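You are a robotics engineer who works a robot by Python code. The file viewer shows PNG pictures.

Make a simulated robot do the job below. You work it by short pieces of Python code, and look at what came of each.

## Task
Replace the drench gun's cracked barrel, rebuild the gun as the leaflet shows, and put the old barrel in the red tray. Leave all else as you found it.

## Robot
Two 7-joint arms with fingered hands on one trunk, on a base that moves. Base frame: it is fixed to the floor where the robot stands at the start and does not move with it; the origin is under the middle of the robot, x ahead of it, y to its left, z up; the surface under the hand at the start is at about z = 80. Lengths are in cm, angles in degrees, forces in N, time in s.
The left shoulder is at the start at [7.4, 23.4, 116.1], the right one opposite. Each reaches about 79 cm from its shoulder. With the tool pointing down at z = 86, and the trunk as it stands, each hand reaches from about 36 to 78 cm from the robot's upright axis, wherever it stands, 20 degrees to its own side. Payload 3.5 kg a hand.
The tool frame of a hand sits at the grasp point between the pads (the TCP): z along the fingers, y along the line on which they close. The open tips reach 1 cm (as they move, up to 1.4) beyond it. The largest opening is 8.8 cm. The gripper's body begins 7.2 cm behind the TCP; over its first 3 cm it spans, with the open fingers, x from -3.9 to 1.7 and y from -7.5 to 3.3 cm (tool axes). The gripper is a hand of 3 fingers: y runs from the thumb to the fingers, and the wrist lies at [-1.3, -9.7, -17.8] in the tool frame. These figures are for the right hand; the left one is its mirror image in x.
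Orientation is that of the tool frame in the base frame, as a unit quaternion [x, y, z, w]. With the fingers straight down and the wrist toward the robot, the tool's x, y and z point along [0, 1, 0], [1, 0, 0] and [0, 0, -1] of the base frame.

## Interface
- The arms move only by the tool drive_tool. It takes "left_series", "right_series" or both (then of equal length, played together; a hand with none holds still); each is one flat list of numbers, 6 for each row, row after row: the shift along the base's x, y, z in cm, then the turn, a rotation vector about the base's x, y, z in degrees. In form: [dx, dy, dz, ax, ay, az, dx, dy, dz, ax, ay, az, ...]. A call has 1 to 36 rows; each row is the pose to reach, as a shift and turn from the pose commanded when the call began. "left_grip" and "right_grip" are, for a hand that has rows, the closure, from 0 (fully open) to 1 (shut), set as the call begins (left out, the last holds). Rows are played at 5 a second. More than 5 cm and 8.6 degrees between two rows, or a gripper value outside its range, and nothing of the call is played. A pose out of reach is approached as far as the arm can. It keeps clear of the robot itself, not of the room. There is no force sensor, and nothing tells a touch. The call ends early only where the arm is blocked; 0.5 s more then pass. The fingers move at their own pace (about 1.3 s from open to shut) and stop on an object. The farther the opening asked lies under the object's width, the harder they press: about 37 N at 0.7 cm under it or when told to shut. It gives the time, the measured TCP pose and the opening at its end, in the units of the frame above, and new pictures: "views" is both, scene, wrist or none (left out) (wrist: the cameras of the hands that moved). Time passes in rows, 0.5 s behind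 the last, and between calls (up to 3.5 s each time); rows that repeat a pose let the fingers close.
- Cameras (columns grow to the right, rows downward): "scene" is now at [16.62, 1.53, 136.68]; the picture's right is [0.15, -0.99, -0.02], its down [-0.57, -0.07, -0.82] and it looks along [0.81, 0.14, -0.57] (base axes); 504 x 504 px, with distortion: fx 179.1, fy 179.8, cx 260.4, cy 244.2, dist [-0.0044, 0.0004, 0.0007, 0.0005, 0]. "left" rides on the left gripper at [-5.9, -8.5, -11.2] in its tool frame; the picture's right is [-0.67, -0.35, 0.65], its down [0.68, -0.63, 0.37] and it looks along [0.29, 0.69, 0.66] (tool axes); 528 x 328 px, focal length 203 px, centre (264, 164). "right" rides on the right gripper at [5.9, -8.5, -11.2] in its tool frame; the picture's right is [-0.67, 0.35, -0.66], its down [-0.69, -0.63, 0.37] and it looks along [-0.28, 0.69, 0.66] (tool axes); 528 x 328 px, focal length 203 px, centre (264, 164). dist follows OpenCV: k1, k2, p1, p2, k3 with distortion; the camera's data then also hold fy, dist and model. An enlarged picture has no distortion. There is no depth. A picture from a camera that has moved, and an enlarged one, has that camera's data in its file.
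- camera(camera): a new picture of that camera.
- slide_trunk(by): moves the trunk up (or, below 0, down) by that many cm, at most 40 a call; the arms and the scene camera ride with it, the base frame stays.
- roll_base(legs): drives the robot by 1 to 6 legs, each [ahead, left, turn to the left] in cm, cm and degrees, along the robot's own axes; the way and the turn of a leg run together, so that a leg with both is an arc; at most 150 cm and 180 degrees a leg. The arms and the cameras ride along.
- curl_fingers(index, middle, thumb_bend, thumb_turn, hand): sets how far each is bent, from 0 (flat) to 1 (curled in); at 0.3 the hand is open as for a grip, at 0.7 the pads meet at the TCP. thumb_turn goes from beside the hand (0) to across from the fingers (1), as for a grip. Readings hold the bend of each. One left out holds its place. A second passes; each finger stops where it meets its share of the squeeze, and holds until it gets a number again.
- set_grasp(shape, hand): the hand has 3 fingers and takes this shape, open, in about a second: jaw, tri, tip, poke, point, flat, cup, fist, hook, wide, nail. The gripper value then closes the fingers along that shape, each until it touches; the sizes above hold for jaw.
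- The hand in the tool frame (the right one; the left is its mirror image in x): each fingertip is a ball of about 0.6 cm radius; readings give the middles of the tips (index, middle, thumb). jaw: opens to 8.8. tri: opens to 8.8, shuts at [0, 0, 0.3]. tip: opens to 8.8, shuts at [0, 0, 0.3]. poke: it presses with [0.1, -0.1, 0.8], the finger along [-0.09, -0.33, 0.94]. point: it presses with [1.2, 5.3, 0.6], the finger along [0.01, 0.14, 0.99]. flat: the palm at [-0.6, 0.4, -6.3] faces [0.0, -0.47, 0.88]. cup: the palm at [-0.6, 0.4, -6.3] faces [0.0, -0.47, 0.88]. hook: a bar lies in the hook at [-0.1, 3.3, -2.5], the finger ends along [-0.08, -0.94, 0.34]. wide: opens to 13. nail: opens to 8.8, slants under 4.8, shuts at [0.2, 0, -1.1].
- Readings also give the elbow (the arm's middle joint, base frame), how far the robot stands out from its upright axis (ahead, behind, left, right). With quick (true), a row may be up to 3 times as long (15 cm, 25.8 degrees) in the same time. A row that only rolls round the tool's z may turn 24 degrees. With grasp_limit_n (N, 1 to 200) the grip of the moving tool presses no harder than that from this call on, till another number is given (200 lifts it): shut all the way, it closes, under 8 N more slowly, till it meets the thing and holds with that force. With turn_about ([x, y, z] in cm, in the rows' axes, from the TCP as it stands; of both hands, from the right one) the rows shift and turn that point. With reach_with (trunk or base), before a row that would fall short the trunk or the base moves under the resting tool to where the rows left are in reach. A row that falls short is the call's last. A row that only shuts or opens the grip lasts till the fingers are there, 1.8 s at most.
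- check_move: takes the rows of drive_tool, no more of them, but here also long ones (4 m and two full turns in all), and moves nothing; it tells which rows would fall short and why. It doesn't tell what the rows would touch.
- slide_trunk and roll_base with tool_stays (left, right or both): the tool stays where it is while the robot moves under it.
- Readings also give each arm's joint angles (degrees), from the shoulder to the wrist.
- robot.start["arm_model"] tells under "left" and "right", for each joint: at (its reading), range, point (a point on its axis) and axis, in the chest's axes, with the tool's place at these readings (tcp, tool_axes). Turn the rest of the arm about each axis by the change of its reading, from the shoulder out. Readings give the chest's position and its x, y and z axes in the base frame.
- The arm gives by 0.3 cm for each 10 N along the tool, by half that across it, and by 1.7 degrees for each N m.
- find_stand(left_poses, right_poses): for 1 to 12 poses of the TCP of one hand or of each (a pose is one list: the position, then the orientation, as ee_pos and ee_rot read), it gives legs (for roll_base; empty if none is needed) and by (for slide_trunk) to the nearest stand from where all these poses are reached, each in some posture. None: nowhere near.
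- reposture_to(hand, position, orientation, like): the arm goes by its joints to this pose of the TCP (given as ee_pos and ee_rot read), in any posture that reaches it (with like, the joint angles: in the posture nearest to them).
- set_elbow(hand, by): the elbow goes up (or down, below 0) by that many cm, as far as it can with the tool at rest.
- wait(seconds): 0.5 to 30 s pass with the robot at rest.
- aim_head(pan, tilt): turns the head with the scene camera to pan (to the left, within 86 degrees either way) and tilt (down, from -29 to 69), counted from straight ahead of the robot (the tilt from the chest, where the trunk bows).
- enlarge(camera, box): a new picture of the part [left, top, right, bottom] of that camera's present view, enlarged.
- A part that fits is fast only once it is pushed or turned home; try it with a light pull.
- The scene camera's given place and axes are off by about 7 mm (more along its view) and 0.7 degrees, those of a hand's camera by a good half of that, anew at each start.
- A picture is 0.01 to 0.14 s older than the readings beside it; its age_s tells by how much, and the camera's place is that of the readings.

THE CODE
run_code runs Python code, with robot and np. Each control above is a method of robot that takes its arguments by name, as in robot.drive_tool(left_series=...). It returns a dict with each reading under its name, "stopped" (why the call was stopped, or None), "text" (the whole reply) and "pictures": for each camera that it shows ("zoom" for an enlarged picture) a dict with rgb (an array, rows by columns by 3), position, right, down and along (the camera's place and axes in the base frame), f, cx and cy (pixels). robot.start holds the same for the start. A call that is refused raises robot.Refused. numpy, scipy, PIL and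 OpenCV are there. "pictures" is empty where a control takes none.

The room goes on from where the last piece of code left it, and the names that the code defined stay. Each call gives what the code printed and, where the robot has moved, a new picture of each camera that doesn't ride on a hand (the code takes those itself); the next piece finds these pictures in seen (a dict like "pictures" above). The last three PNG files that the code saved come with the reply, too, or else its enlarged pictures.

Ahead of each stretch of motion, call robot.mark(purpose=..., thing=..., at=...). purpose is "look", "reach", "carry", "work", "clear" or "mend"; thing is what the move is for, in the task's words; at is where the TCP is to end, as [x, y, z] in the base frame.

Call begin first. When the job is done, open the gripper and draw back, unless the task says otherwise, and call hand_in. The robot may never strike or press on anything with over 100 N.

Request:
begin()

```text
The code runs in /workdir/runs/start0.
time_s: 0.0
left_ee_pos: [44.99, 19.04, 114.14]
left_ee_rot: [0.707, 0.707, 0.0, 0.0]
left_gripper_width: 8.75
left_shape: jaw
left_bend: [0.3, 0.3, 0.3, 0.97]
left_fingertips: [[-0.44, 4.96, 0.25], [0.86, 5.01, 0.34], [0.0, -4.95, 0.07]]
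left_joint angles: [94.6, 77.1, -50.4, 125.5, 118.5, -113.1, 107.3]
left_elbow: [25.64, 46.31, 124.23]
right_ee_pos: [47.53, -16.93, 106.34]
right_ee_rot: [0.708, 0.707, -0.001, -0.001]
right_gripper_width: 8.75
right_shape: jaw
right_bend: [0.3, 0.3, 0.3, 0.97]
right_fingertips: [[0.46, 4.87, 0.2], [-0.83, 4.99, 0.28], [-0.02, -4.99, 0.07]]
right_joint angles: [101.2, 74.7, -74.8, 126.7, -136.6, 92.9, -129.0]
right_elbow: [26.78, -44.74, 124.61]
trunk travel left (down, up): [-22.5, 23.0]
robot x, y, heading: [-0.08, -0.06, 0.0]
stands out: [54.0, 23.0, 52.8, 51.5]
chest position: [1.57, -0.01, 114.87]
chest axes: [[0.9898, 0.0, -0.1428], [0.0, 1.0, -0.0001], [0.1428, 0.0001, 0.9898]]
head pan, tilt: [8.9, 26.9]
at 0 s; pictures: scene
```

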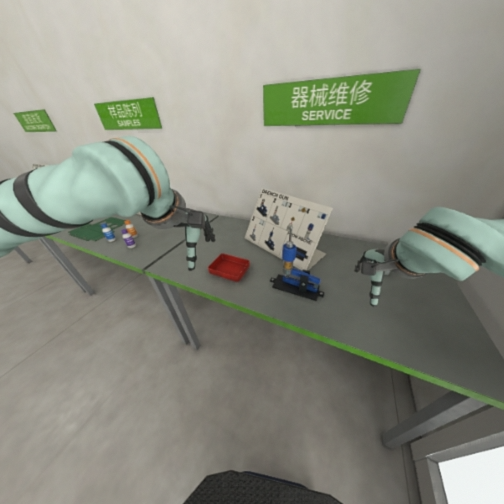

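```python
print(robot.start.keys())
for k,v in robot.start.items():
    if k not in('pictures','text'): print(k,v)
p=robot.start['pictures']['scene']
print({k:v for k,v in p.items() if k!='rgb'})
r=robot.enlarge(camera='scene',box=[240,180,340,280])
print(r['text'])
r=robot.enlarge(camera='scene',box=[250,215,340,305])
r=robot.enlarge(camera='scene',box=[190,170,350,330])
```

```text
dict_keys(['stopped', 'text', 'time_s', 'left_ee_pos', 'left_ee_rot', 'left_gripper_width', 'left_shape', 'left_bend', 'left_fingertips', 'left_joint angles', 'left_elbow', 'right_ee_pos', 'right_ee_rot', 'right_gripper_width', 'right_shape', 'right_bend', 'right_fingertips', 'right_joint angles', 'right_elbow', 'trunk travel left (down, up)', 'robot x, y, heading', 'stands out', 'chest position', 'chest axes', 'head pan, tilt', 'pictures', 'arm_model'])
stopped None
time_s 0.0
left_ee_pos [44.99, 19.04, 114.14]
left_ee_rot [0.707, 0.707, 0.0, 0.0]
left_gripper_width 8.75
left_shape jaw
left_bend [0.3, 0.3, 0.3, 0.97]
left_fingertips [[-0.44, 4.96, 0.25], [0.86, 5.01, 0.34], [0.0, -4.95, 0.07]]
left_joint angles [94.6, 77.1, -50.4, 125.5, 118.5, -113.1, 107.3]
left_elbow [25.64, 46.31, 124.23]
right_ee_pos [47.53, -16.93, 106.34]
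right_ee_rot [0.708, 0.707, -0.001, -0.001]
right_gripper_width 8.75
right_shape jaw
right_bend [0.3, 0.3, 0.3, 0.97]
right_fingertips [[0.46, 4.87, 0.2], [-0.83, 4.99, 0.28], [-0.02, -4.99, 0.07]]
right_joint angles [101.2, 74.7, -74.8, 126.7, -136.6, 92.9, -129.0]
right_elbow [26.78, -44.74, 124.61]
trunk travel left (down, up) [-22.5, 23.0]
robot x, y, heading [-0.08, -0.06, 0.0]
stands out [54.0, 23.0, 52.8, 51.5]
chest position [1.57, -0.01, 114.87]
chest axes [[0.9898, 0.0, -0.1428], [0.0, 1.0, -0.0001], [0.1428, 0.0001, 0.9898]]
head pan, tilt [8.9, 26.9]
arm_model {'left': {'at': [94.57, 77.09, -50.37, 125.52, 118.49, -113.06, 107.25], 'range': [[-66.0, 170.0], [-23.0, 147.0], [-147.0, 147.0], [2.0, 144.0], [-164.0, 164.0], [-164.0, 164.0], [-172.0, 172.0]], 'point': [[3.64, 17.29, 0.09], [5.62, 23.39, 2.15], [10.12, 30.75, 4.81], [22.41, 46.27, 12.62], [26.51, 38.64, 16.72], [30.56, 20.38, 22.02], [34.47, 20.38, 18.15]], 'axis': [[0.0009, -0.9553, -0.2956], [-0.0826, -0.2947, 0.952], [-0.4989, -0.8147, -0.2954], [0.6138, -0.0915, -0.7841], [-0.2081, 0.9394, -0.2726], [-0.9372, 0.2561, -0.2367], [-0.7112, 0.0001, 0.703]], 'slides': [False, False, False, False, False, False, False], 'tcp': [42.72, 19.1, 5.83], 'tool_axes': [[-0.0006, 1.0, -0.0008], [0.9895, 0.0007, 0.1449], [0.1449, -0.0007, -0.9895]]}, 'right': {'at': [101.16, 74.73, -74.83, 126.68, -136.65, 92.91, -129.05], 'range': [[-66.0, 170.0], [-23.0, 147.0], [-147.0, 147.0], [2.0, 144.0], [-164.0, 164.0], [-164.0, 164.0], [-172.0, 172.0]], 'point': [[3.64, -17.31, 0.08], [5.58, -23.35, 2.36], [10.33, -30.35, 5.52], [23.57, -44.91, 13.61], [28.69, -36.88, 14.73], [34.24, -18.25, 14.48], [38.15, -18.25, 10.61]], 'axis': [[-0.0009, -0.9554, 0.2954], [0.1963, -0.2899, -0.9367], [0.5256, -0.7754, 0.3501], [-0.4061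, 0.133, 0.9041], [0.2856, 0.9583, -0.0127], [-0.1175, 0.546, -0.8295], [0.7107, 0.0003, -0.7035]], 'slides': [False, False, False, False, False, False, False], 'tcp': [46.39, -16.97, -1.72], 'tool_axes': [[0.0001, 1.0, 0.0006], [0.9895, -0.0002, 0.1443], [0.1443, 0.0006, -0.9895]]}}
{'position': array([ 16.62,   1.53, 136.68]), 'right': array([ 0.1523, -0.9881, -0.0219]), 'down': array([-0.5703, -0.0698, -0.8184]), 'along': array([ 0.8072,  0.1371, -0.5742]), 'f': 179.1, 'cx': 260.4, 'cy': 244.2, 'fy': 179.8, 'dist': array([-0.0044,  0.0004,  0.0007,  0.0005,  0.    ]), 'model': 'radial', 'age_s': 0.11}
5.03 times; it has an f, cx and cy of its own
at 0 s; pictures: 002_zoom.png, 003_zoom.png, 004_zoom.png
```

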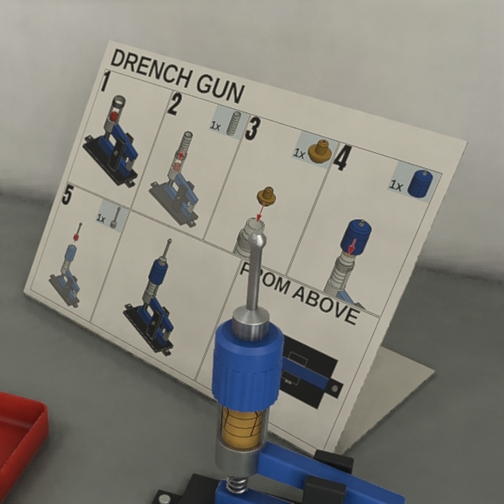

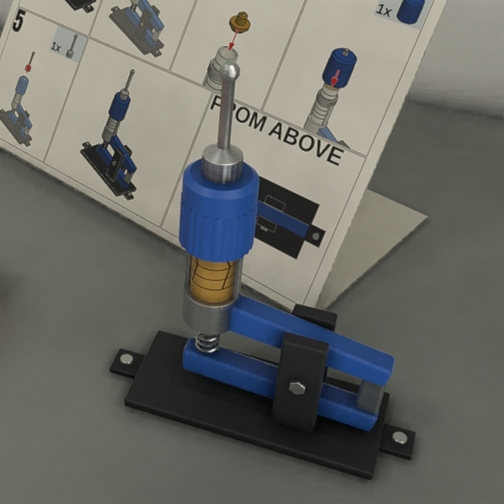

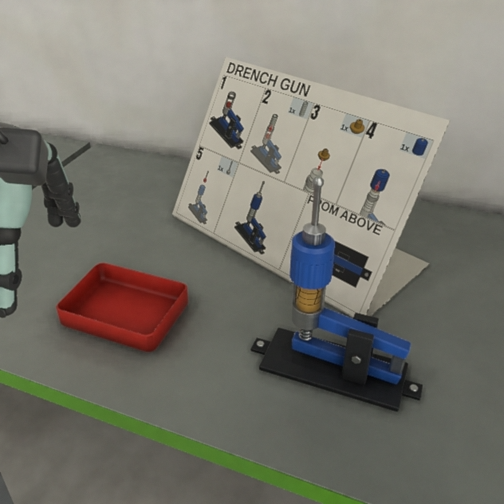

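```python
r=robot.enlarge(camera='scene',box=[250,187,295,232])
r=robot.enlarge(camera='scene',box=[280,198,330,248])
r=robot.enlarge(camera='scene',box=[243,212,293,262])
```

```text
at 0 s; pictures: 005_zoom.png, 006_zoom.png, 007_zoom.png
```

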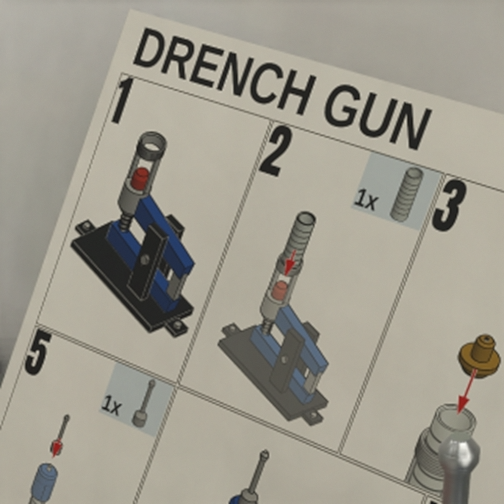

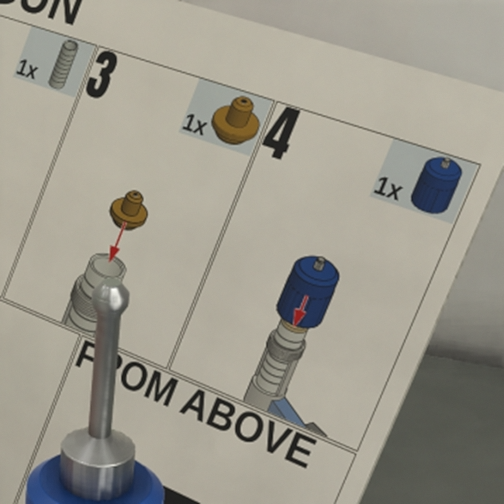

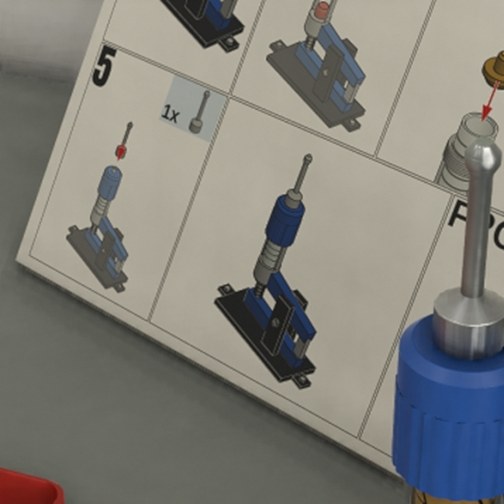

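```python
from PIL import Image
r=robot.enlarge(camera='scene',box=[320,210,504,394])
a=robot.camera(camera='left'); b=robot.camera(camera='right')
print(a['text'],b['text'])
Image.fromarray(a['pictures']['left']['rgb']).resize((1056,656)).save('l.png')
Image.fromarray(b['pictures']['right']['rgb']).resize((1056,656)).save('r.png')
Image.fromarray(r['pictures']['zoom']['rgb']).save('z.png')
```

```text
taken taken
at 0 s; pictures: l.png, r.png, z.png
```

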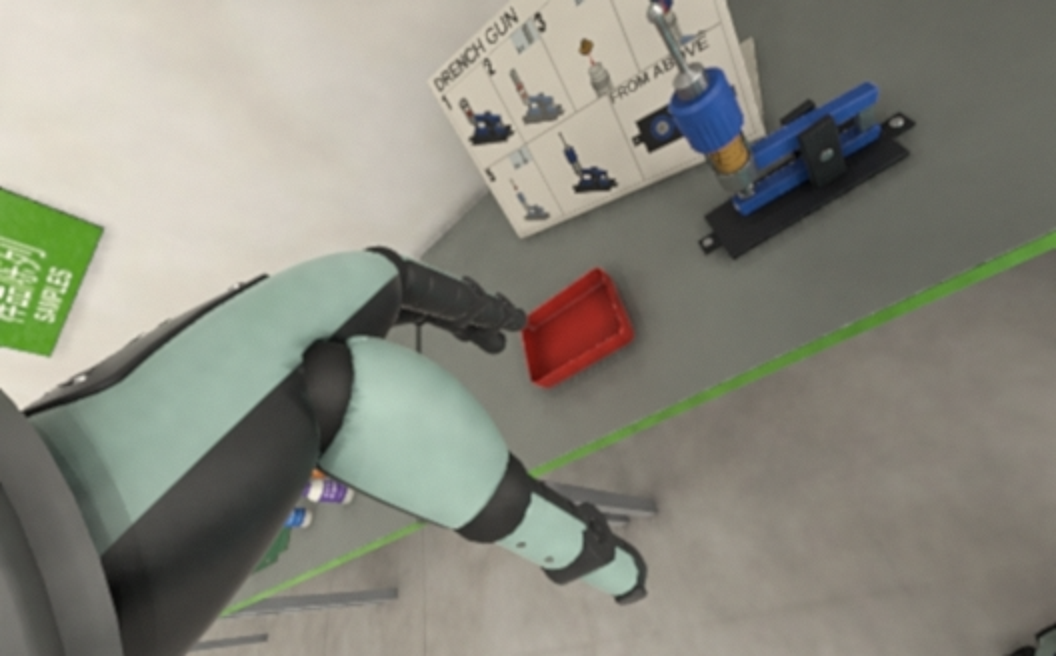

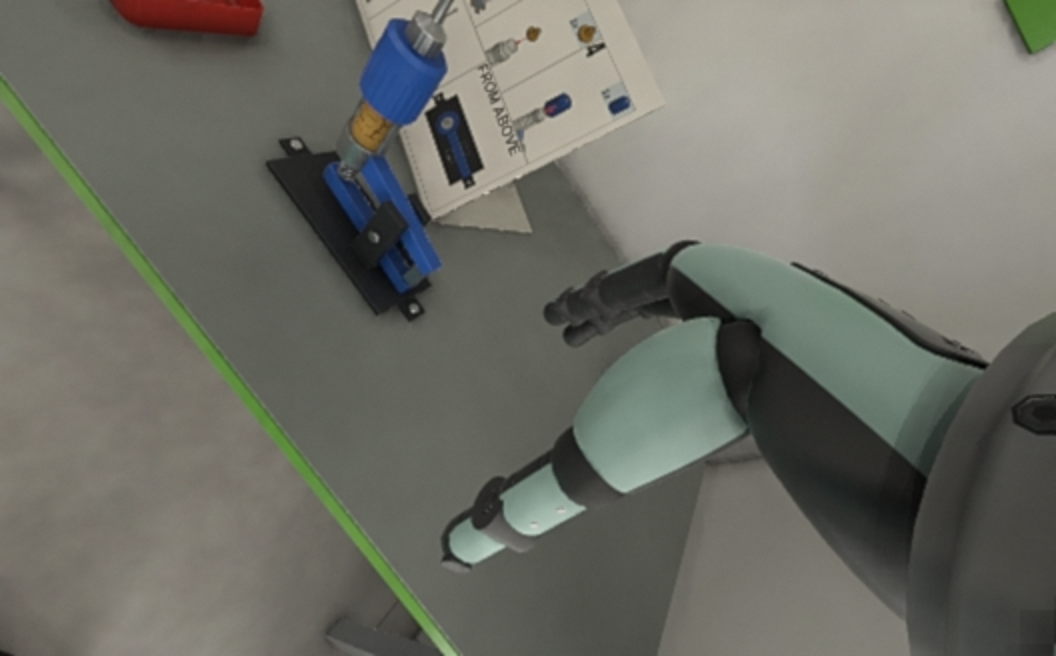

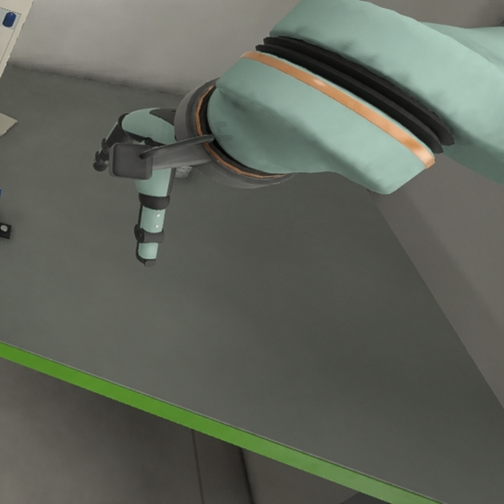

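```python
r=robot.enlarge(camera='scene',box=[365,250,410,295])
r=robot.enlarge(camera='scene',box=[60,195,160,295])
r=robot.enlarge(camera='right',box=[280,110,440,270])
```

```text
at 0 s; pictures: 011_zoom.png, 012_zoom.png, 013_zoom.png
```

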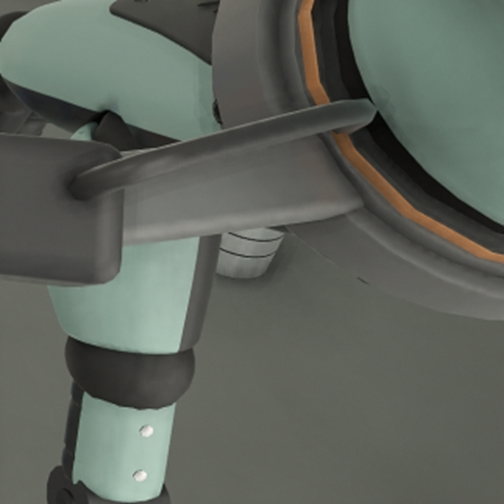

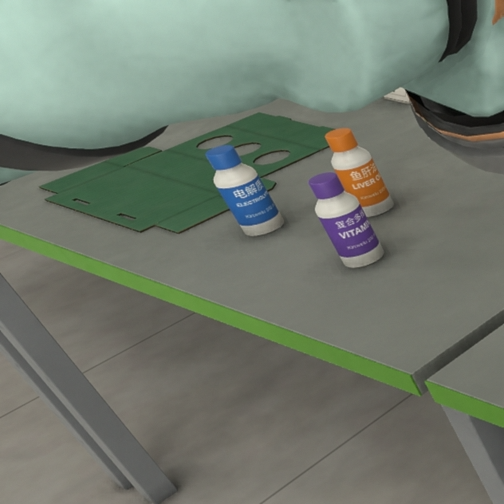

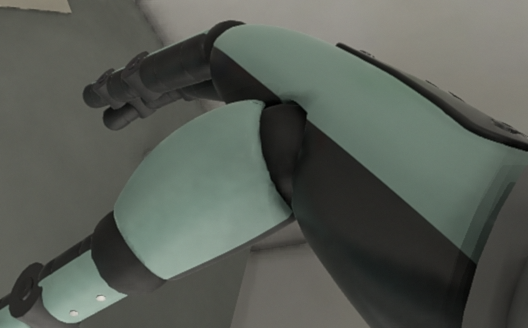

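```python
import cv2, json
from scipy.spatial.transform import Rotation as Rot
np.set_printoptions(precision=2,suppress=True)
def Z(cam,box):
    return robot.enlarge(camera=cam,box=list(box))['pictures']['zoom']
def ray(p,u,v):
    x=(u-p['cx'])/p['f']; y=(v-p['cy'])/p.get('fy',p['f'])
    if p.get('dist') is not None and np.any(p['dist']):
        K=np.array([[p['f'],0,p['cx']],[0,p.get('fy',p['f']),p['cy']],[0,0,1]])
        x,y=cv2.undistortPoints(np.array([[[u,v]]],float),K,np.array(p['dist'],float))[0,0]
    d=np.array(p['along'])+x*np.array(p['right'])+y*np.array(p['down'])
    return np.array(p['position'],float),d/np.linalg.norm(d)
def onz(p,u,v,z):
    o,d=ray(p,u,v); return o+d*(z-o[2])/d[2]
def tri(*obs):
    A=np.zeros((3,3));b=np.zeros(3);R=[]
    for p,u,v in obs:
        o,d=ray(p,u,v);M=np.eye(3)-np.outer(d,d);A+=M;b+=M@o;R.append((o,M))
    X=np.linalg.solve(A,b)
    return X,[round(float(np.linalg.norm(M@(X-o))),2) for o,M in R]
def proj(p,X):
    X=np.array(X,float)-np.array(p['position']); z=X@np.array(p['along'])
    return np.stack([p['cx']+p['f']*(X@np.array(p['right']))/z, p['cy']+p.get('fy',p['f'])*(X@np.array(p['down']))/z],-1)
def save(p,name,k=2,grid=0):
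    im=p['rgb'] if isinstance(p,dict) else p
    im=cv2.resize(im,None,fx=k,fy=k,interpolation=cv2.INTER_CUBIC)
    if grid:
        for x in range(0,im.shape[1]//k+1,grid):
            cv2.line(im,(int((x+.5)*k),0),(int((x+.5)*k),8),(255,255,0),1);cv2.putText(im,str(x),(int(x*k)+2,20),0,0.4,(255,255,0),1)
        for y in range(0,im.shape[0]//k+1,grid):
            cv2.line(im,(0,int((y+.5)*k)),(8,int((y+.5)*k)),(255,255,0),1);cv2.putText(im,str(y),(10,int(y*k)+5),0,0.4,(255,255,0),1)
    Image.fromarray(im).save(name)
s0=Z('scene',[255,218,339,302]); l0=Z('left',[300,0,510,130]); r0=Z('right',[70,0,330,162])
for p in (s0,l0,r0): print({k:v for k,v in p.items() if k!='rgb'},p['rgb'].shape)
save(s0,'a.png');save(l0,'b.png');save(r0,'c.png')
```

```text
{'position': array([ 16.62,   1.53, 136.68]), 'right': array([ 0.15, -0.99, -0.02]), 'down': array([-0.57, -0.07, -0.82]), 'along': array([ 0.81,  0.14, -0.57]), 'f': 1074.4, 'cx': 32.1, 'cy': 157.5, 'age_s': 0.11} (504, 504, 3)
{'position': array([ 36.46,  13.16, 125.35]), 'right': array([-0.35, -0.67, -0.66]), 'down': array([-0.63,  0.69, -0.37]), 'along': array([ 0.69,  0.29, -0.66]), 'f': 510.1, 'cx': -90.5, 'cy': 412.3, 'age_s': 0.097} (328, 528, 3)
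{'position': array([ 39.14, -10.99, 117.55]), 'right': array([ 0.35, -0.67,  0.66]), 'down': array([-0.63, -0.69, -0.36]), 'along': array([ 0.69, -0.29, -0.66]), 'f': 410.7, 'cx': 393.6, 'cy': 332.0, 'age_s': 0.083} (328, 528, 3)
at 0 s; pictures: a.png, b.png, c.png
```

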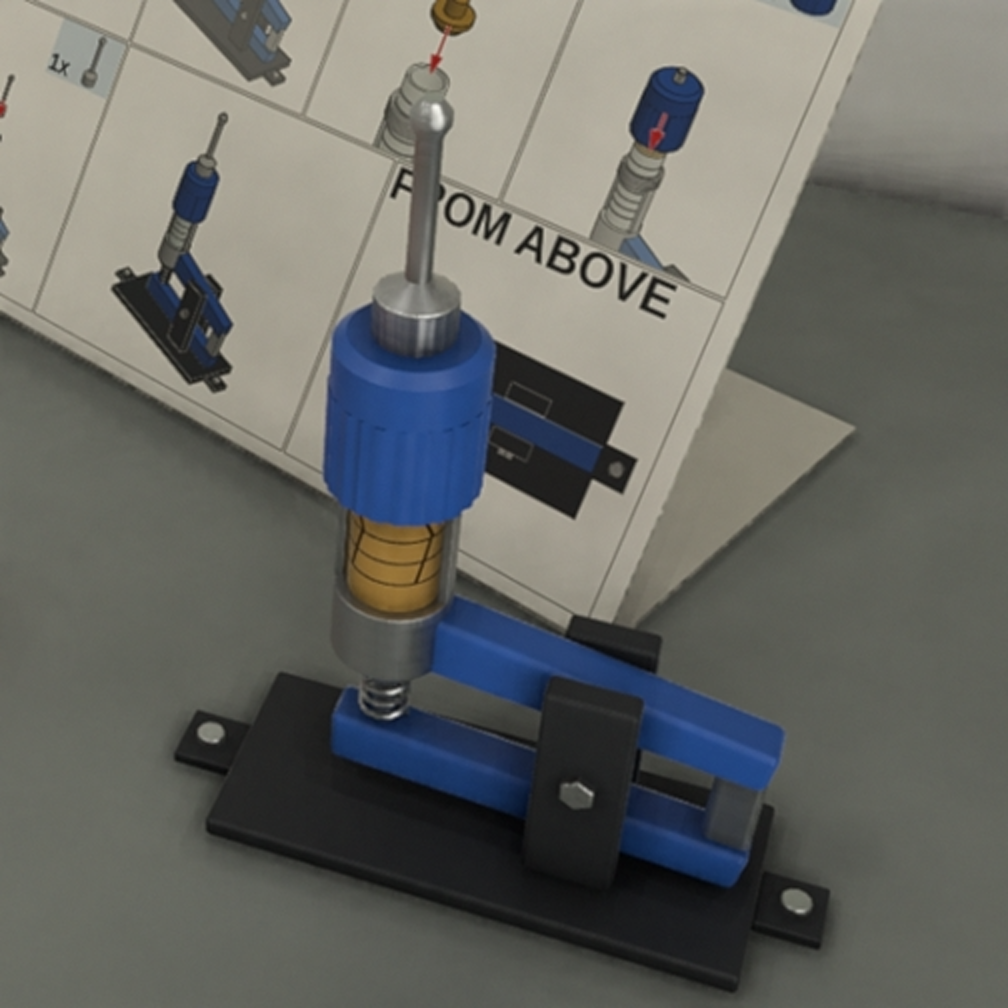

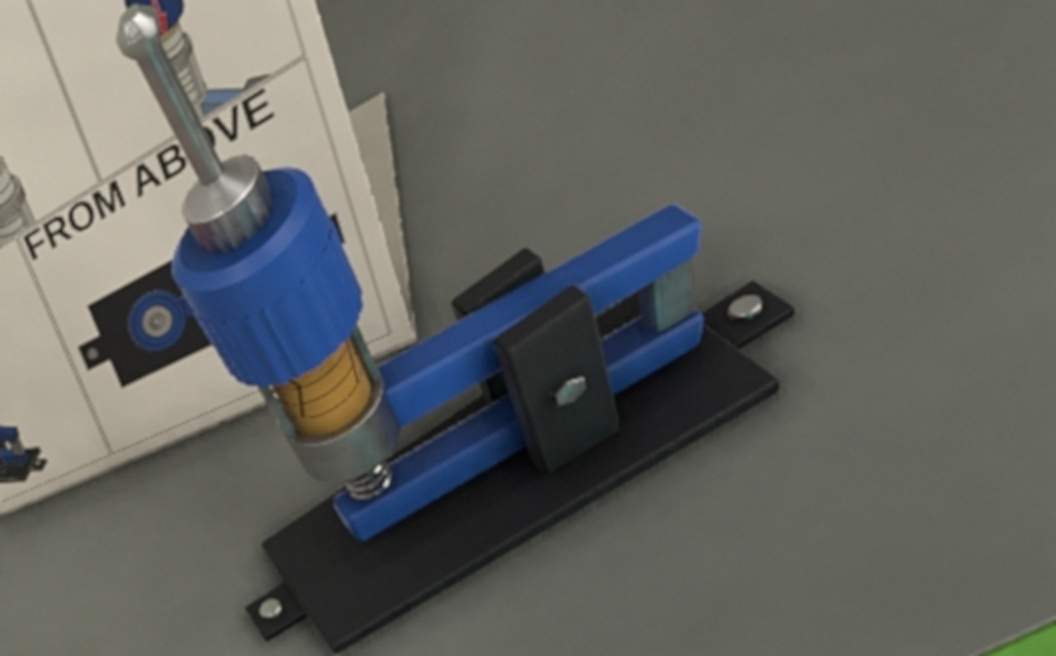

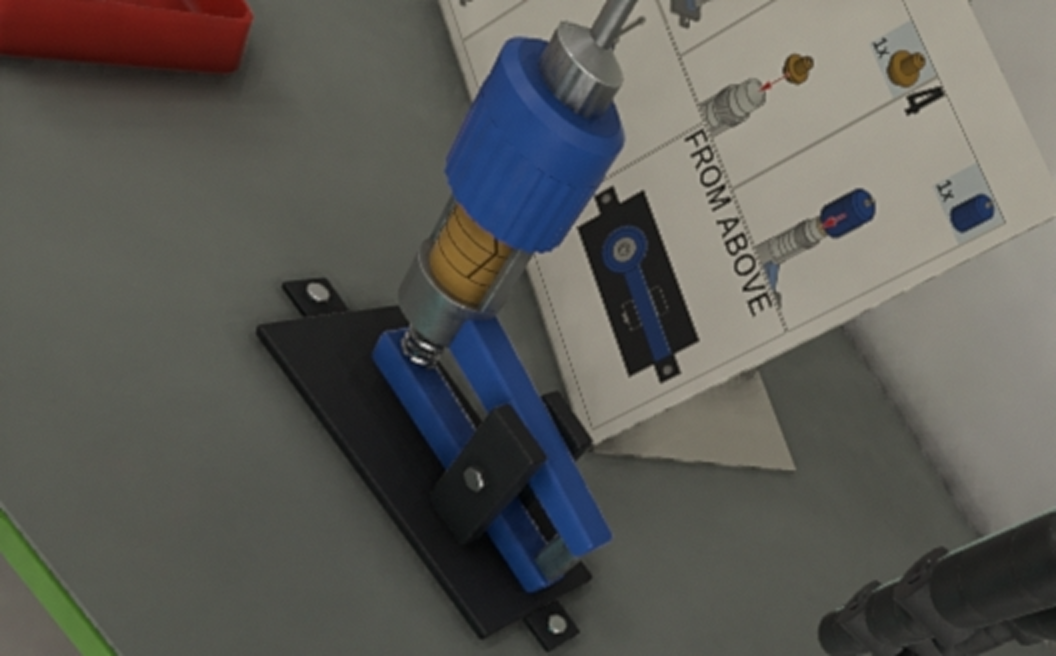

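```python
def h(p,u,v,k=2): return (p,(u+.5)/k-.5,(v+.5)/k-.5)
print('Lbolt',tri(h(s0,211,733),h(l0,271,607),h(r0,318,292)))
print('Rbolt',tri(h(s0,797,901),h(l0,746,307),h(r0,557,623)))
print('hex',tri(h(s0,577,795),h(l0,570,391),h(r0,474,479)))
print('ball',tri(h(s0,433,116),h(l0,139,31)))
print('shaftbase',tri(h(s0,419,277),h(l0,211,175),h(r0,603,40)))
print('spring',tri(h(s0,384,700),h(l0,369,482),h(r0,421,349)))
print('plate corner FL',tri(h(s0,207,825),h(l0,337,647),h(r0,257,328)))
print('plate corner FR',tri(h(s0,737,981),h(l0,778,380),h(r0,483,635)))
print('leaflet bottom right',tri(h(s0,612,642),h(l0,416,338),h(r0,594,446)))
print('leaflet foot',tri(h(s0,856,428),h(l0,385,93),h(r0,795,470)))
S=robot.start['pictures']['scene']
for n,(u,v) in dict(barrel=(387,273.5),tray=(229,268),edge1=(150,274),edge2=(300,333),edge3=(490,399)).items(): print(n,onz(S,u,v,80))
```

```text
Lbolt (array([70.15,  5.52, 81.91]), [0.65, 0.19, 0.66])
Rbolt (array([ 64.66, -13.53,  82.62]), [0.63, 0.29, 0.82])
hex (array([64.45, -6.3 , 86.58]), [0.61, 0.24, 0.73])
ball (array([ 67.03,   0.09, 108.49]), [0.31, 0.31])
shaftbase (array([ 68.38,  -0.3 , 102.77]), [0.66, 0.09, 0.58])
spring (array([68.58, -0.29, 85.8 ]), [0.62, 0.19, 0.71])
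plate corner FL (array([66.11,  5.22, 81.69]), [0.63, 0.25, 0.68])
plate corner FR (array([ 61.48, -11.44,  82.31]), [0.59, 0.29, 0.74])
leaflet bottom right (array([75.87, -8.29, 82.51]), [0.58, 0.28, 0.86])
leaflet foot (array([ 88.48, -18.39,  83.68]), [0.74, 0.12, 0.64])
barrel [ 81.08 -43.42  80.  ]
tray [75.5  26.68 80.  ]
edge1 [66.96 61.44 80.  ]
edge2 [48.86 -5.14 80.  ]
edge3 [ 38.71 -50.23  80.  ]
at 0 s; pictures: none, as the robot has not moved
```

```python
from scipy.optimize import least_squares
AM=robot.start['arm_model']
def fk(side,q,full=False):
    m=AM[side]; R=np.eye(3); t=np.zeros(3); pts=[]
    for i in range(7):
        a=np.array(m['axis'][i]);a=a/np.linalg.norm(a); p=np.array(m['point'][i])
        pts.append(R@p+t)
        Ri=Rot.from_rotvec(a*np.radians(q[i]-m['at'][i])).as_matrix()
        t=t+R@(p-Ri@p); R=R@Ri
    T=R@np.array(m['tcp'])+t; A=R@np.array(m['tool_axes']).T
    return (T,A,pts) if full else (T,A)
st=robot.start
C=np.array(st['chest axes']).T; cp=np.array(st['chest position'])
for s in('left','right'):
    T,A=fk(s,st[s+'_joint angles']); print(C@T+cp, C@A)
R0=np.array([[0,1,0],[1,0,0],[0,0,-1.]]).T
def Rz(a): return Rot.from_euler('z',a,degrees=True).as_matrix()
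def Ry(a): return Rot.from_euler('y',a,degrees=True).as_matrix()
def Rx(a): return Rot.from_euler('x',a,degrees=True).as_matrix()
def ori(yaw,tilt=0): return Rz(yaw)@R0@Ry(tilt)
def quat(R): return list(Rot.from_matrix(R).as_quat())
def ik(side,P,R,q0,base=(0,0,0),dz=0):
    Rb=Rz(base[2]); Cc=Rb@C; c=Rb@cp+np.array([base[0],base[1],dz])
    Pl=Cc.T@(np.array(P)-c); Rl=Cc.T@R
    lo,hi=np.array(AM[side]['range']).T
    def f(q):
        T,A=fk(side,q)
        return np.r_[T-Pl,Rot.from_matrix(A@Rl.T).as_rotvec()*30,(q-q0)*0.002]
    r=least_squares(f,np.clip(q0,lo+1,hi-1),bounds=(lo,hi))
    return r.x,np.linalg.norm(r.fun[:6]),Cc@fk(side,r.x,True)[2][3]+c
qr=np.array(st['right_joint angles']); ql=np.array(st['left_joint angles'])
print(ori(0,25).T@[0,0,1])
for base in [(14,-8,0),(14,-6,-12)]:
  print(base)
  for n,P,R in [('noz',(68.4,-.3,102),ori(0,25)),('noz30',(68.4,-.3,102),ori(30,25)),('noz60',(68.4,-.3,102),ori(60,25)),('cap-40',(68.4,-.3,99),ori(-40)),('cap',(68.4,-.3,99),ori(0)),('cap45',(68.4,-.3,99),ori(45)),('cap90',(68.4,-.3,99),ori(90)),('cap130',(68.4,-.3,99),ori(130)),('high',(68.4,-.3,108),ori(30)),('tab',(60,-25,83),ori(0)),('tabn',(60,-35,83),ori(0,25)),('bar',(79,-42,89),ori(0))]:
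    q,e,el=ik('right',P,R,qr,base); print(n,q.round(),round(e,2),el)
  for n,P,R in [('old',(68.4,-.3,98),ori(-30)),('oldhi',(68.4,-.3,108),ori(-30)),('tray',(75,26,90),ori(0))]:
    q,e,el=ik('left',P,R,ql,base); print(n,q.round(),round(e,2),el)
for uv in [(385,440),(193,347),(410,380)]: print(onz(S,*uv,0))
```

```text
[ 44.7   19.11 114.55] [[-0.  1.  0.]
 [ 1.  0. -0.]
 [-0.  0. -1.]]
[ 47.22 -16.93 106.57] [[-0.  1.  0.]
 [ 1.  0.  0.]
 [ 0.  0. -1.]]
[ 0.42  0.   -0.91]
(14, -8, 0)
noz [  93.   34.  -70.   96. -148.   79. -106.] 0.0 [ 51.22 -36.67 116.33]
noz30 [  88.   35.  -63.   86. -119.   63. -149.] 0.0 [ 50.94 -37.84 114.3 ]
noz60 [  98.   38.  -78.   86.  -90.   50. -172.] 6.6 [ 50.88 -37.8  118.93]
cap-40 [ 112.    9.  -89.   63. -145.  117. -104.] 0.0 [ 49.62 -21.4  121.24]
cap [ 105.   23.  -83.   83. -146.   93. -121.] 0.0 [ 51.36 -29.12 120.27]
cap45 [  96.   31.  -74.   85. -126.   67. -164.] 0.0 [ 51.5  -34.6  117.27]
cap90 [ 125.   21. -129.   64. -160.  -50.  -61.] 0.0 [ 48.92 -26.2  128.27]
cap130 [ 107.    2. -107.   12. -160. -114.  -63.] 0.38 [ 49.06 -19.04 116.83]
high [ 108.   32.  -73.   84. -128.   81. -153.] 0.0 [ 50.82 -33.14 123.42]
tab [ 107.   52. -128.  121. -164.   60.  -74.] 1.05 [ 47.94 -44.18 123.33]
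tabn [  48.   85.  -70.  117. -147.   26. -104.] 0.0 [ 31.63 -60.03 113.02]
bar [  75.   65.  -75.   75. -124.   51. -157.] 0.0 [ 42.99 -52.59 113.53]
old [ 76.  50. -56. 104.  84. -83.  64.] 0.0 [ 47.2   30.66 111.5 ]
oldhi [ 85.  51. -49. 101.  99. -95.  65.] 0.0 [ 48.12  29.66 116.21]
tray [ 62.  69. -58.  88.  77. -62.  57.] 0.0 [ 39.53  39.38 111.46]
(14, -6, -12)
noz [  96.   21.  -69.   84. -142.   72. -114.] 0.0 [ 46.33 -34.84 115.96]
noz30 [  92.   19.  -62.   71. -114.   64. -163.] 0.0 [ 46.26 -34.64 113.75]
noz60 [ 102.   26.  -79.   81.  -90.   47. -172.] 9.47 [ 45.94 -36.35 119.16]
cap-40 [ 114.   -6.  -86.   47. -144.  110. -112.] 0.0 [ 44.17 -18.73 119.79]
cap [ 107.   10.  -81.   71. -143.   87. -128.] 0.0 [ 46.37 -27.38 119.44]
cap45 [ 106.   18.  -84.   71. -107.   55. -172.] 0.01 [ 46.42 -31.66 120.1 ]
cap90 [ 120.    5. -122.   41. -162.  -66.  -55.] 0.01 [ 45.26 -23.8  123.02]
cap130 [ 110.   -7. -104.   11. -163. -112.  -67.] 3.91 [ 44.55 -19.25 116.86]
high [ 110.   18.  -71.   71. -124.   77. -163.] 0.0 [ 46.05 -30.78 122.62]
tab [  86.   49.  -98.  113. -164.   69. -106.] 0.0 [ 39.81 -49.53 113.98]
tabn [  59.   70.  -74.  105. -128.   30. -130.] 0.0 [ 28.05 -57.91 109.84]
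bar [  85.   43.  -83.   52. -109.   48. -172.] 0.01 [ 41.56 -47.02 113.2 ]
old [ 70.  65. -53. 116.  84. -84.  73.] 0.0 [ 50.93  32.52 112.88]
oldhi [ 79.  66. -46. 113. 101. -97.  74.] 0.0 [ 51.68  31.54 117.17]
tray [ 55.  90. -62. 101.  75. -53.  68.] 0.0 [ 41.87  41.32 116.62]
[ 43.39 -56.38   0.  ]
[72.57 63.61  0.  ]
[ 73.37 -82.27   0.  ]
at 0 s; pictures: none, as the robot has not moved
```

```python
def big(cam,box,k=4):
    # sharp, undistorted mosaic of a part of the view, k times enlarged
    W,H=(504,504) if cam=='scene' else (528,328)
    tw,th=W/k,H/k
    x0,y0,x1,y1=box
    nx=int(np.ceil((x1-x0)/(tw*0.9)));ny=int(np.ceil((y1-y0)/(th*0.9)))
    xs=np.linspace(x0,x1-tw,nx) if nx>1 else [(x0+x1-tw)/2]; ys=np.linspace(y0,y1-th,ny) if ny>1 else [(y0+y1-th)/2]
    f0,cx0,cy0=(179.1,260.4,244.2) if cam=='scene' else (203.,264.,164.)
    f=f0*k;cx=(cx0-x0)*k;cy=(cy0-y0)*k; out=np.zeros((int((y1-y0)*k),int((x1-x0)*k),3),np.uint8)
    for y in ys:
        for x in xs:
            x=min(max(x,0),W-tw);y=min(max(y,0),H-th)
            z=Z(cam,[x,y,x+tw,y+th]); s=f/z['f']
            M=np.array([[s,0,cx-s*z['cx']],[0,s,cy-s*z['cy']]])
            w=cv2.warpAffine(z['rgb'],M,out.shape[1::-1],flags=cv2.INTER_CUBIC)
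            m=np.zeros(z['rgb'].shape[:2],np.uint8);m[1:-1,1:-1]=255
            m=cv2.warpAffine(m,M,out.shape[1::-1],flags=cv2.INTER_NEAREST)>0
            out[m]=w[m]
    return dict(rgb=out,position=z['position'],right=z['right'],down=z['down'],along=z['along'],f=f,cx=cx,cy=cy,cam=cam)
B0={'scene':big('scene',[180,180,400,315],5),'left':big('left',[200,0,470,310],3),'right':big('right',[40,0,340,300],3)}
for k,v in B0.items(): save(v,k+'.png',1)
```

```text
at 0 s; pictures: scene.png, left.png, right.png
```

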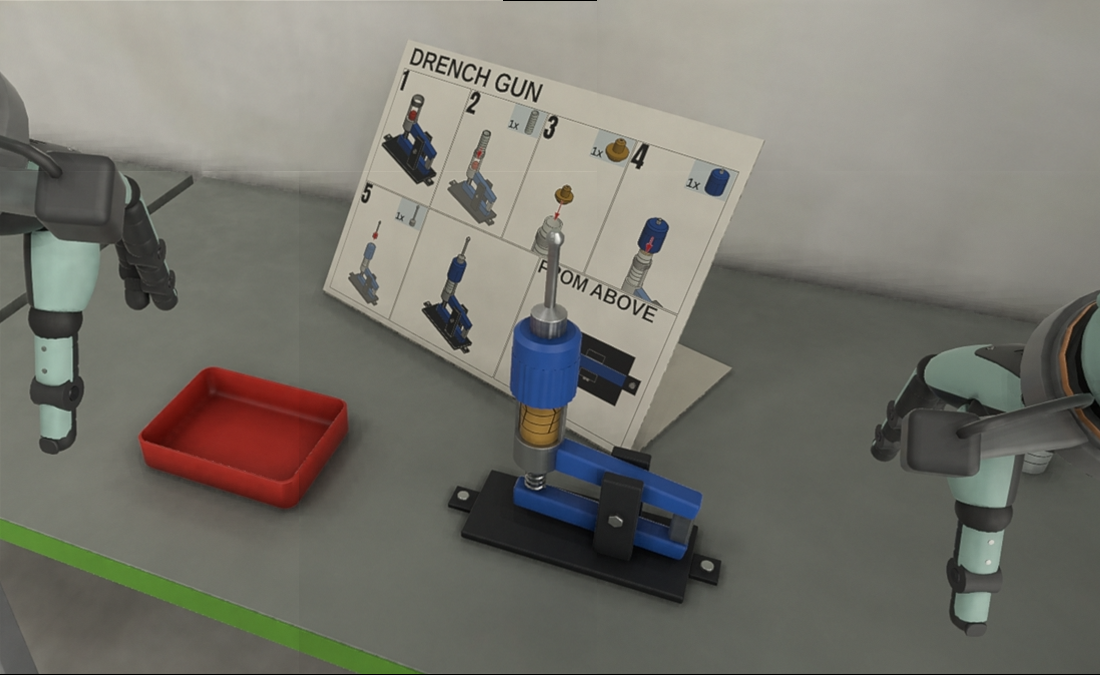

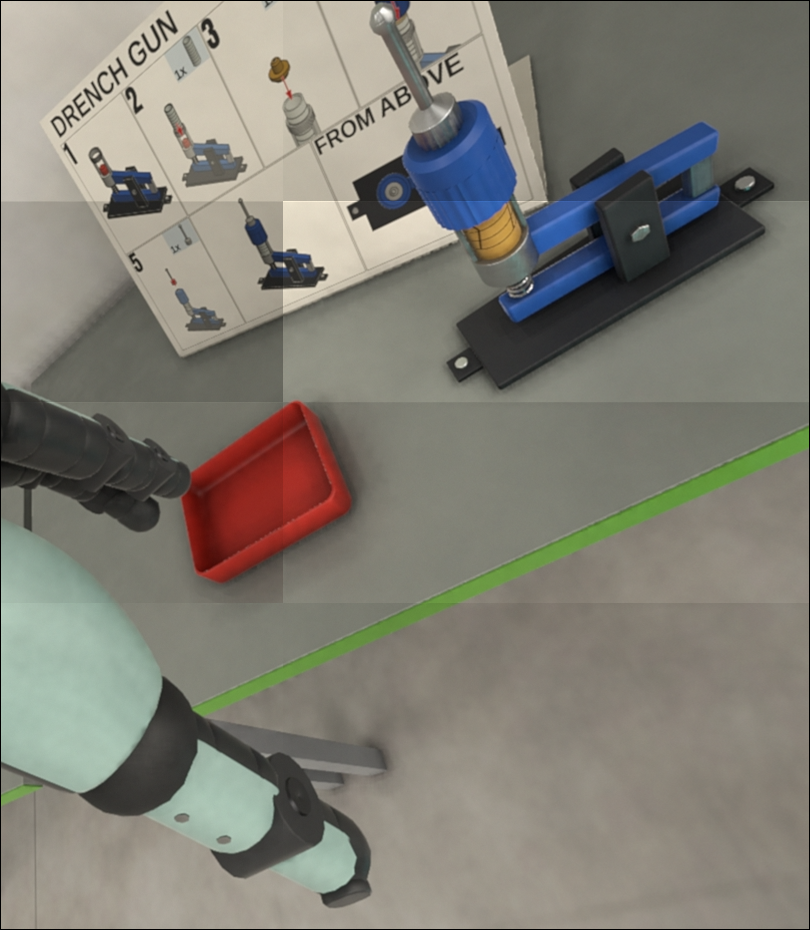

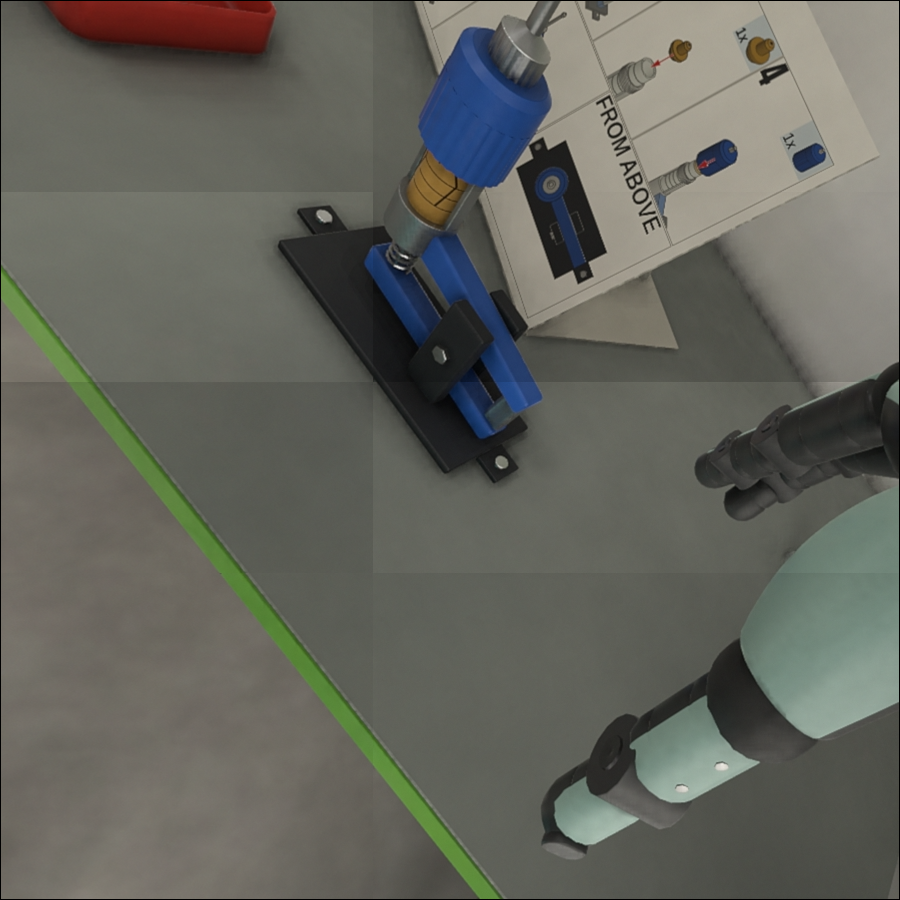

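```python
robot.mark(purpose='reach',thing='drench gun',at=[60.5,-22,106.3])
r=robot.roll_base(legs=[[13,-5,0]])
print(r['text'])
```

```text
time_s: 1.9
left_ee_pos: [57.99, 14.03, 114.31]
left_ee_rot: [0.707, 0.707, -0.001, -0.001]
left_gripper_width: 8.75
left_shape: jaw
left_bend: [0.3, 0.3, 0.3, 0.97]
left_fingertips: [[-0.44, 4.96, 0.25], [0.86, 5.01, 0.34], [0.0, -4.95, 0.07]]
left_joint angles: [94.6, 77.1, -50.4, 125.6, 118.6, -113.1, 107.3]
left_elbow: [38.85, 41.28, 124.15]
right_ee_pos: [60.57, -21.98, 106.13]
right_ee_rot: [0.708, 0.707, -0.001, -0.001]
right_gripper_width: 8.76
right_shape: jaw
right_bend: [0.3, 0.3, 0.3, 0.97]
right_fingertips: [[0.46, 4.87, 0.2], [-0.83, 4.99, 0.28], [-0.02, -4.99, 0.07]]
right_joint angles: [101.1, 74.8, -74.8, 126.8, -136.6, 92.9, -129.0]
right_elbow: [39.9, -49.83, 124.65]
trunk travel left (down, up): [-22.5, 23.0]
robot x, y, heading: [13.0, -5.04, -0.1]
stands out: [54.0, 26.3, 52.8, 51.6]
chest position: [14.51, -4.96, 114.79]
chest axes: [[0.9897, 0.0, -0.1432], [0.0, 1.0, 0.0002], [0.1432, -0.0002, 0.9897]]
head pan, tilt: [8.8, 26.9]
at 2 s; pictures: scene
```

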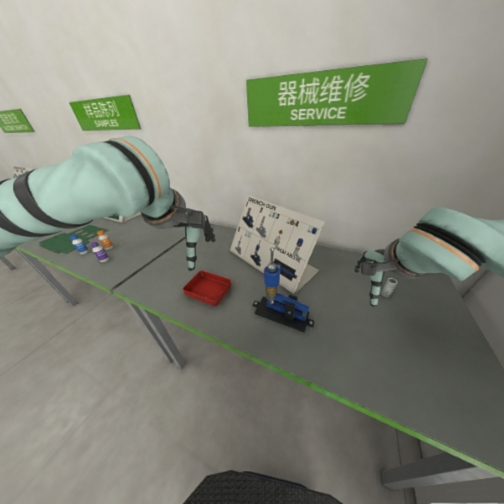

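```python
st1=r
B1={'scene':big('scene',[175,190,410,340],5),'left':big('left',[200,0,470,310],3),'right':big('right',[0,0,340,300],3)}
for k,v in B1.items(): save(v,k+'.png',1)
```

```text
at 2 s; pictures: scene.png, left.png, right.png
```

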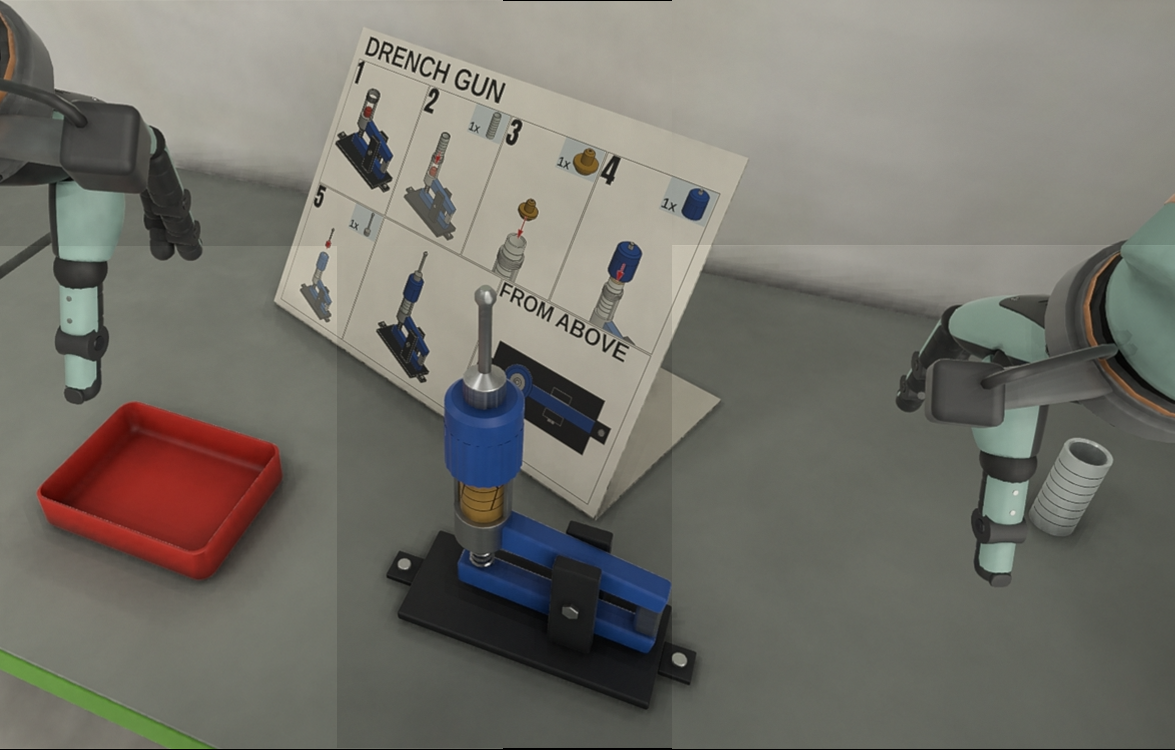

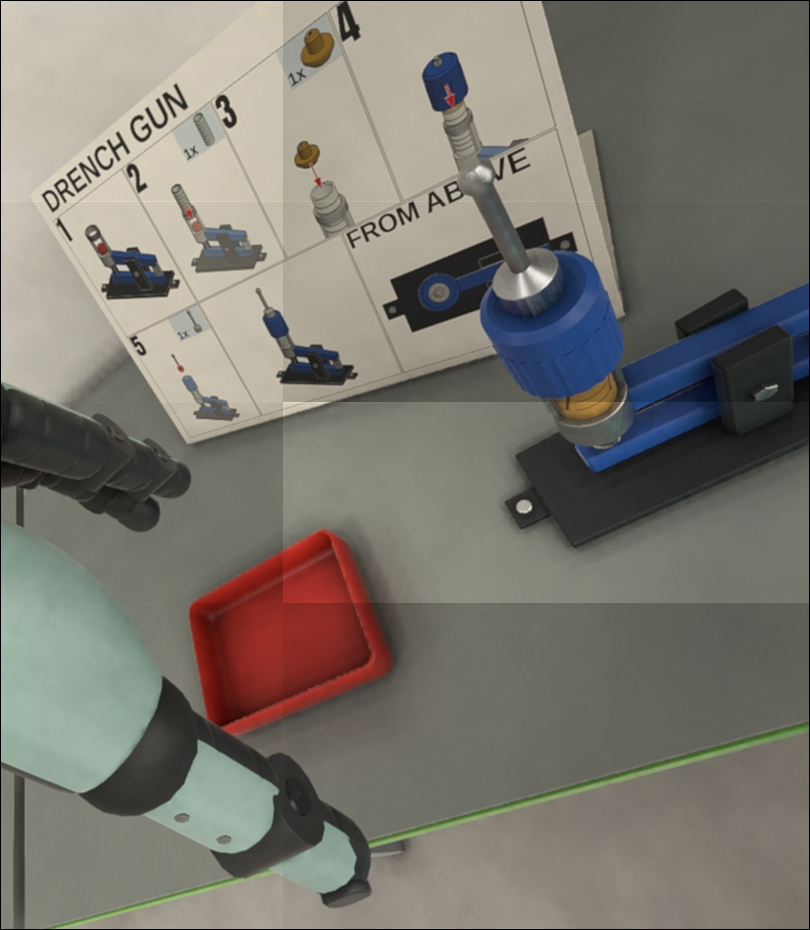

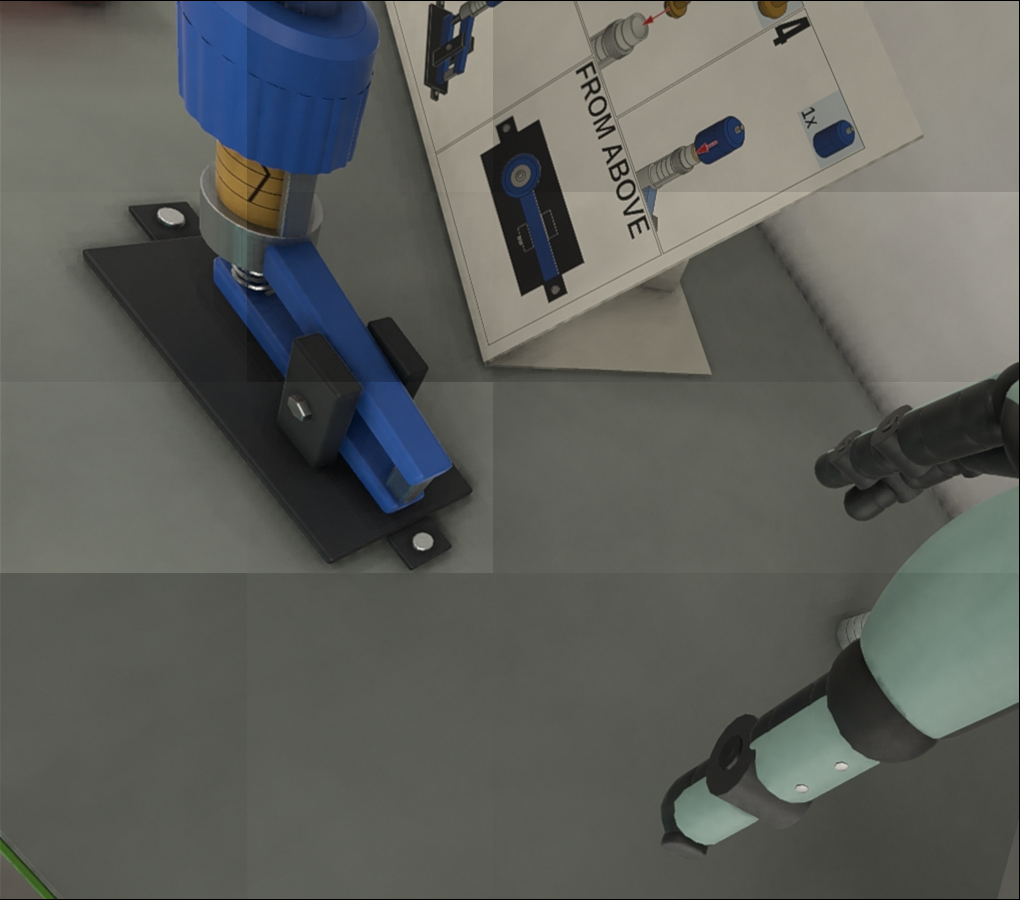

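```python
nb1=big('scene',[370,268,410,308],6); save(nb1,'a.png',4)
g1=big('scene',[248,240,320,335],6); save(g1,'b.png',2)
lf=big('scene',[225,195,330,295],6); save(lf,'c.png',2)
```

```text
at 2 s; pictures: a.png, b.png, c.png
```

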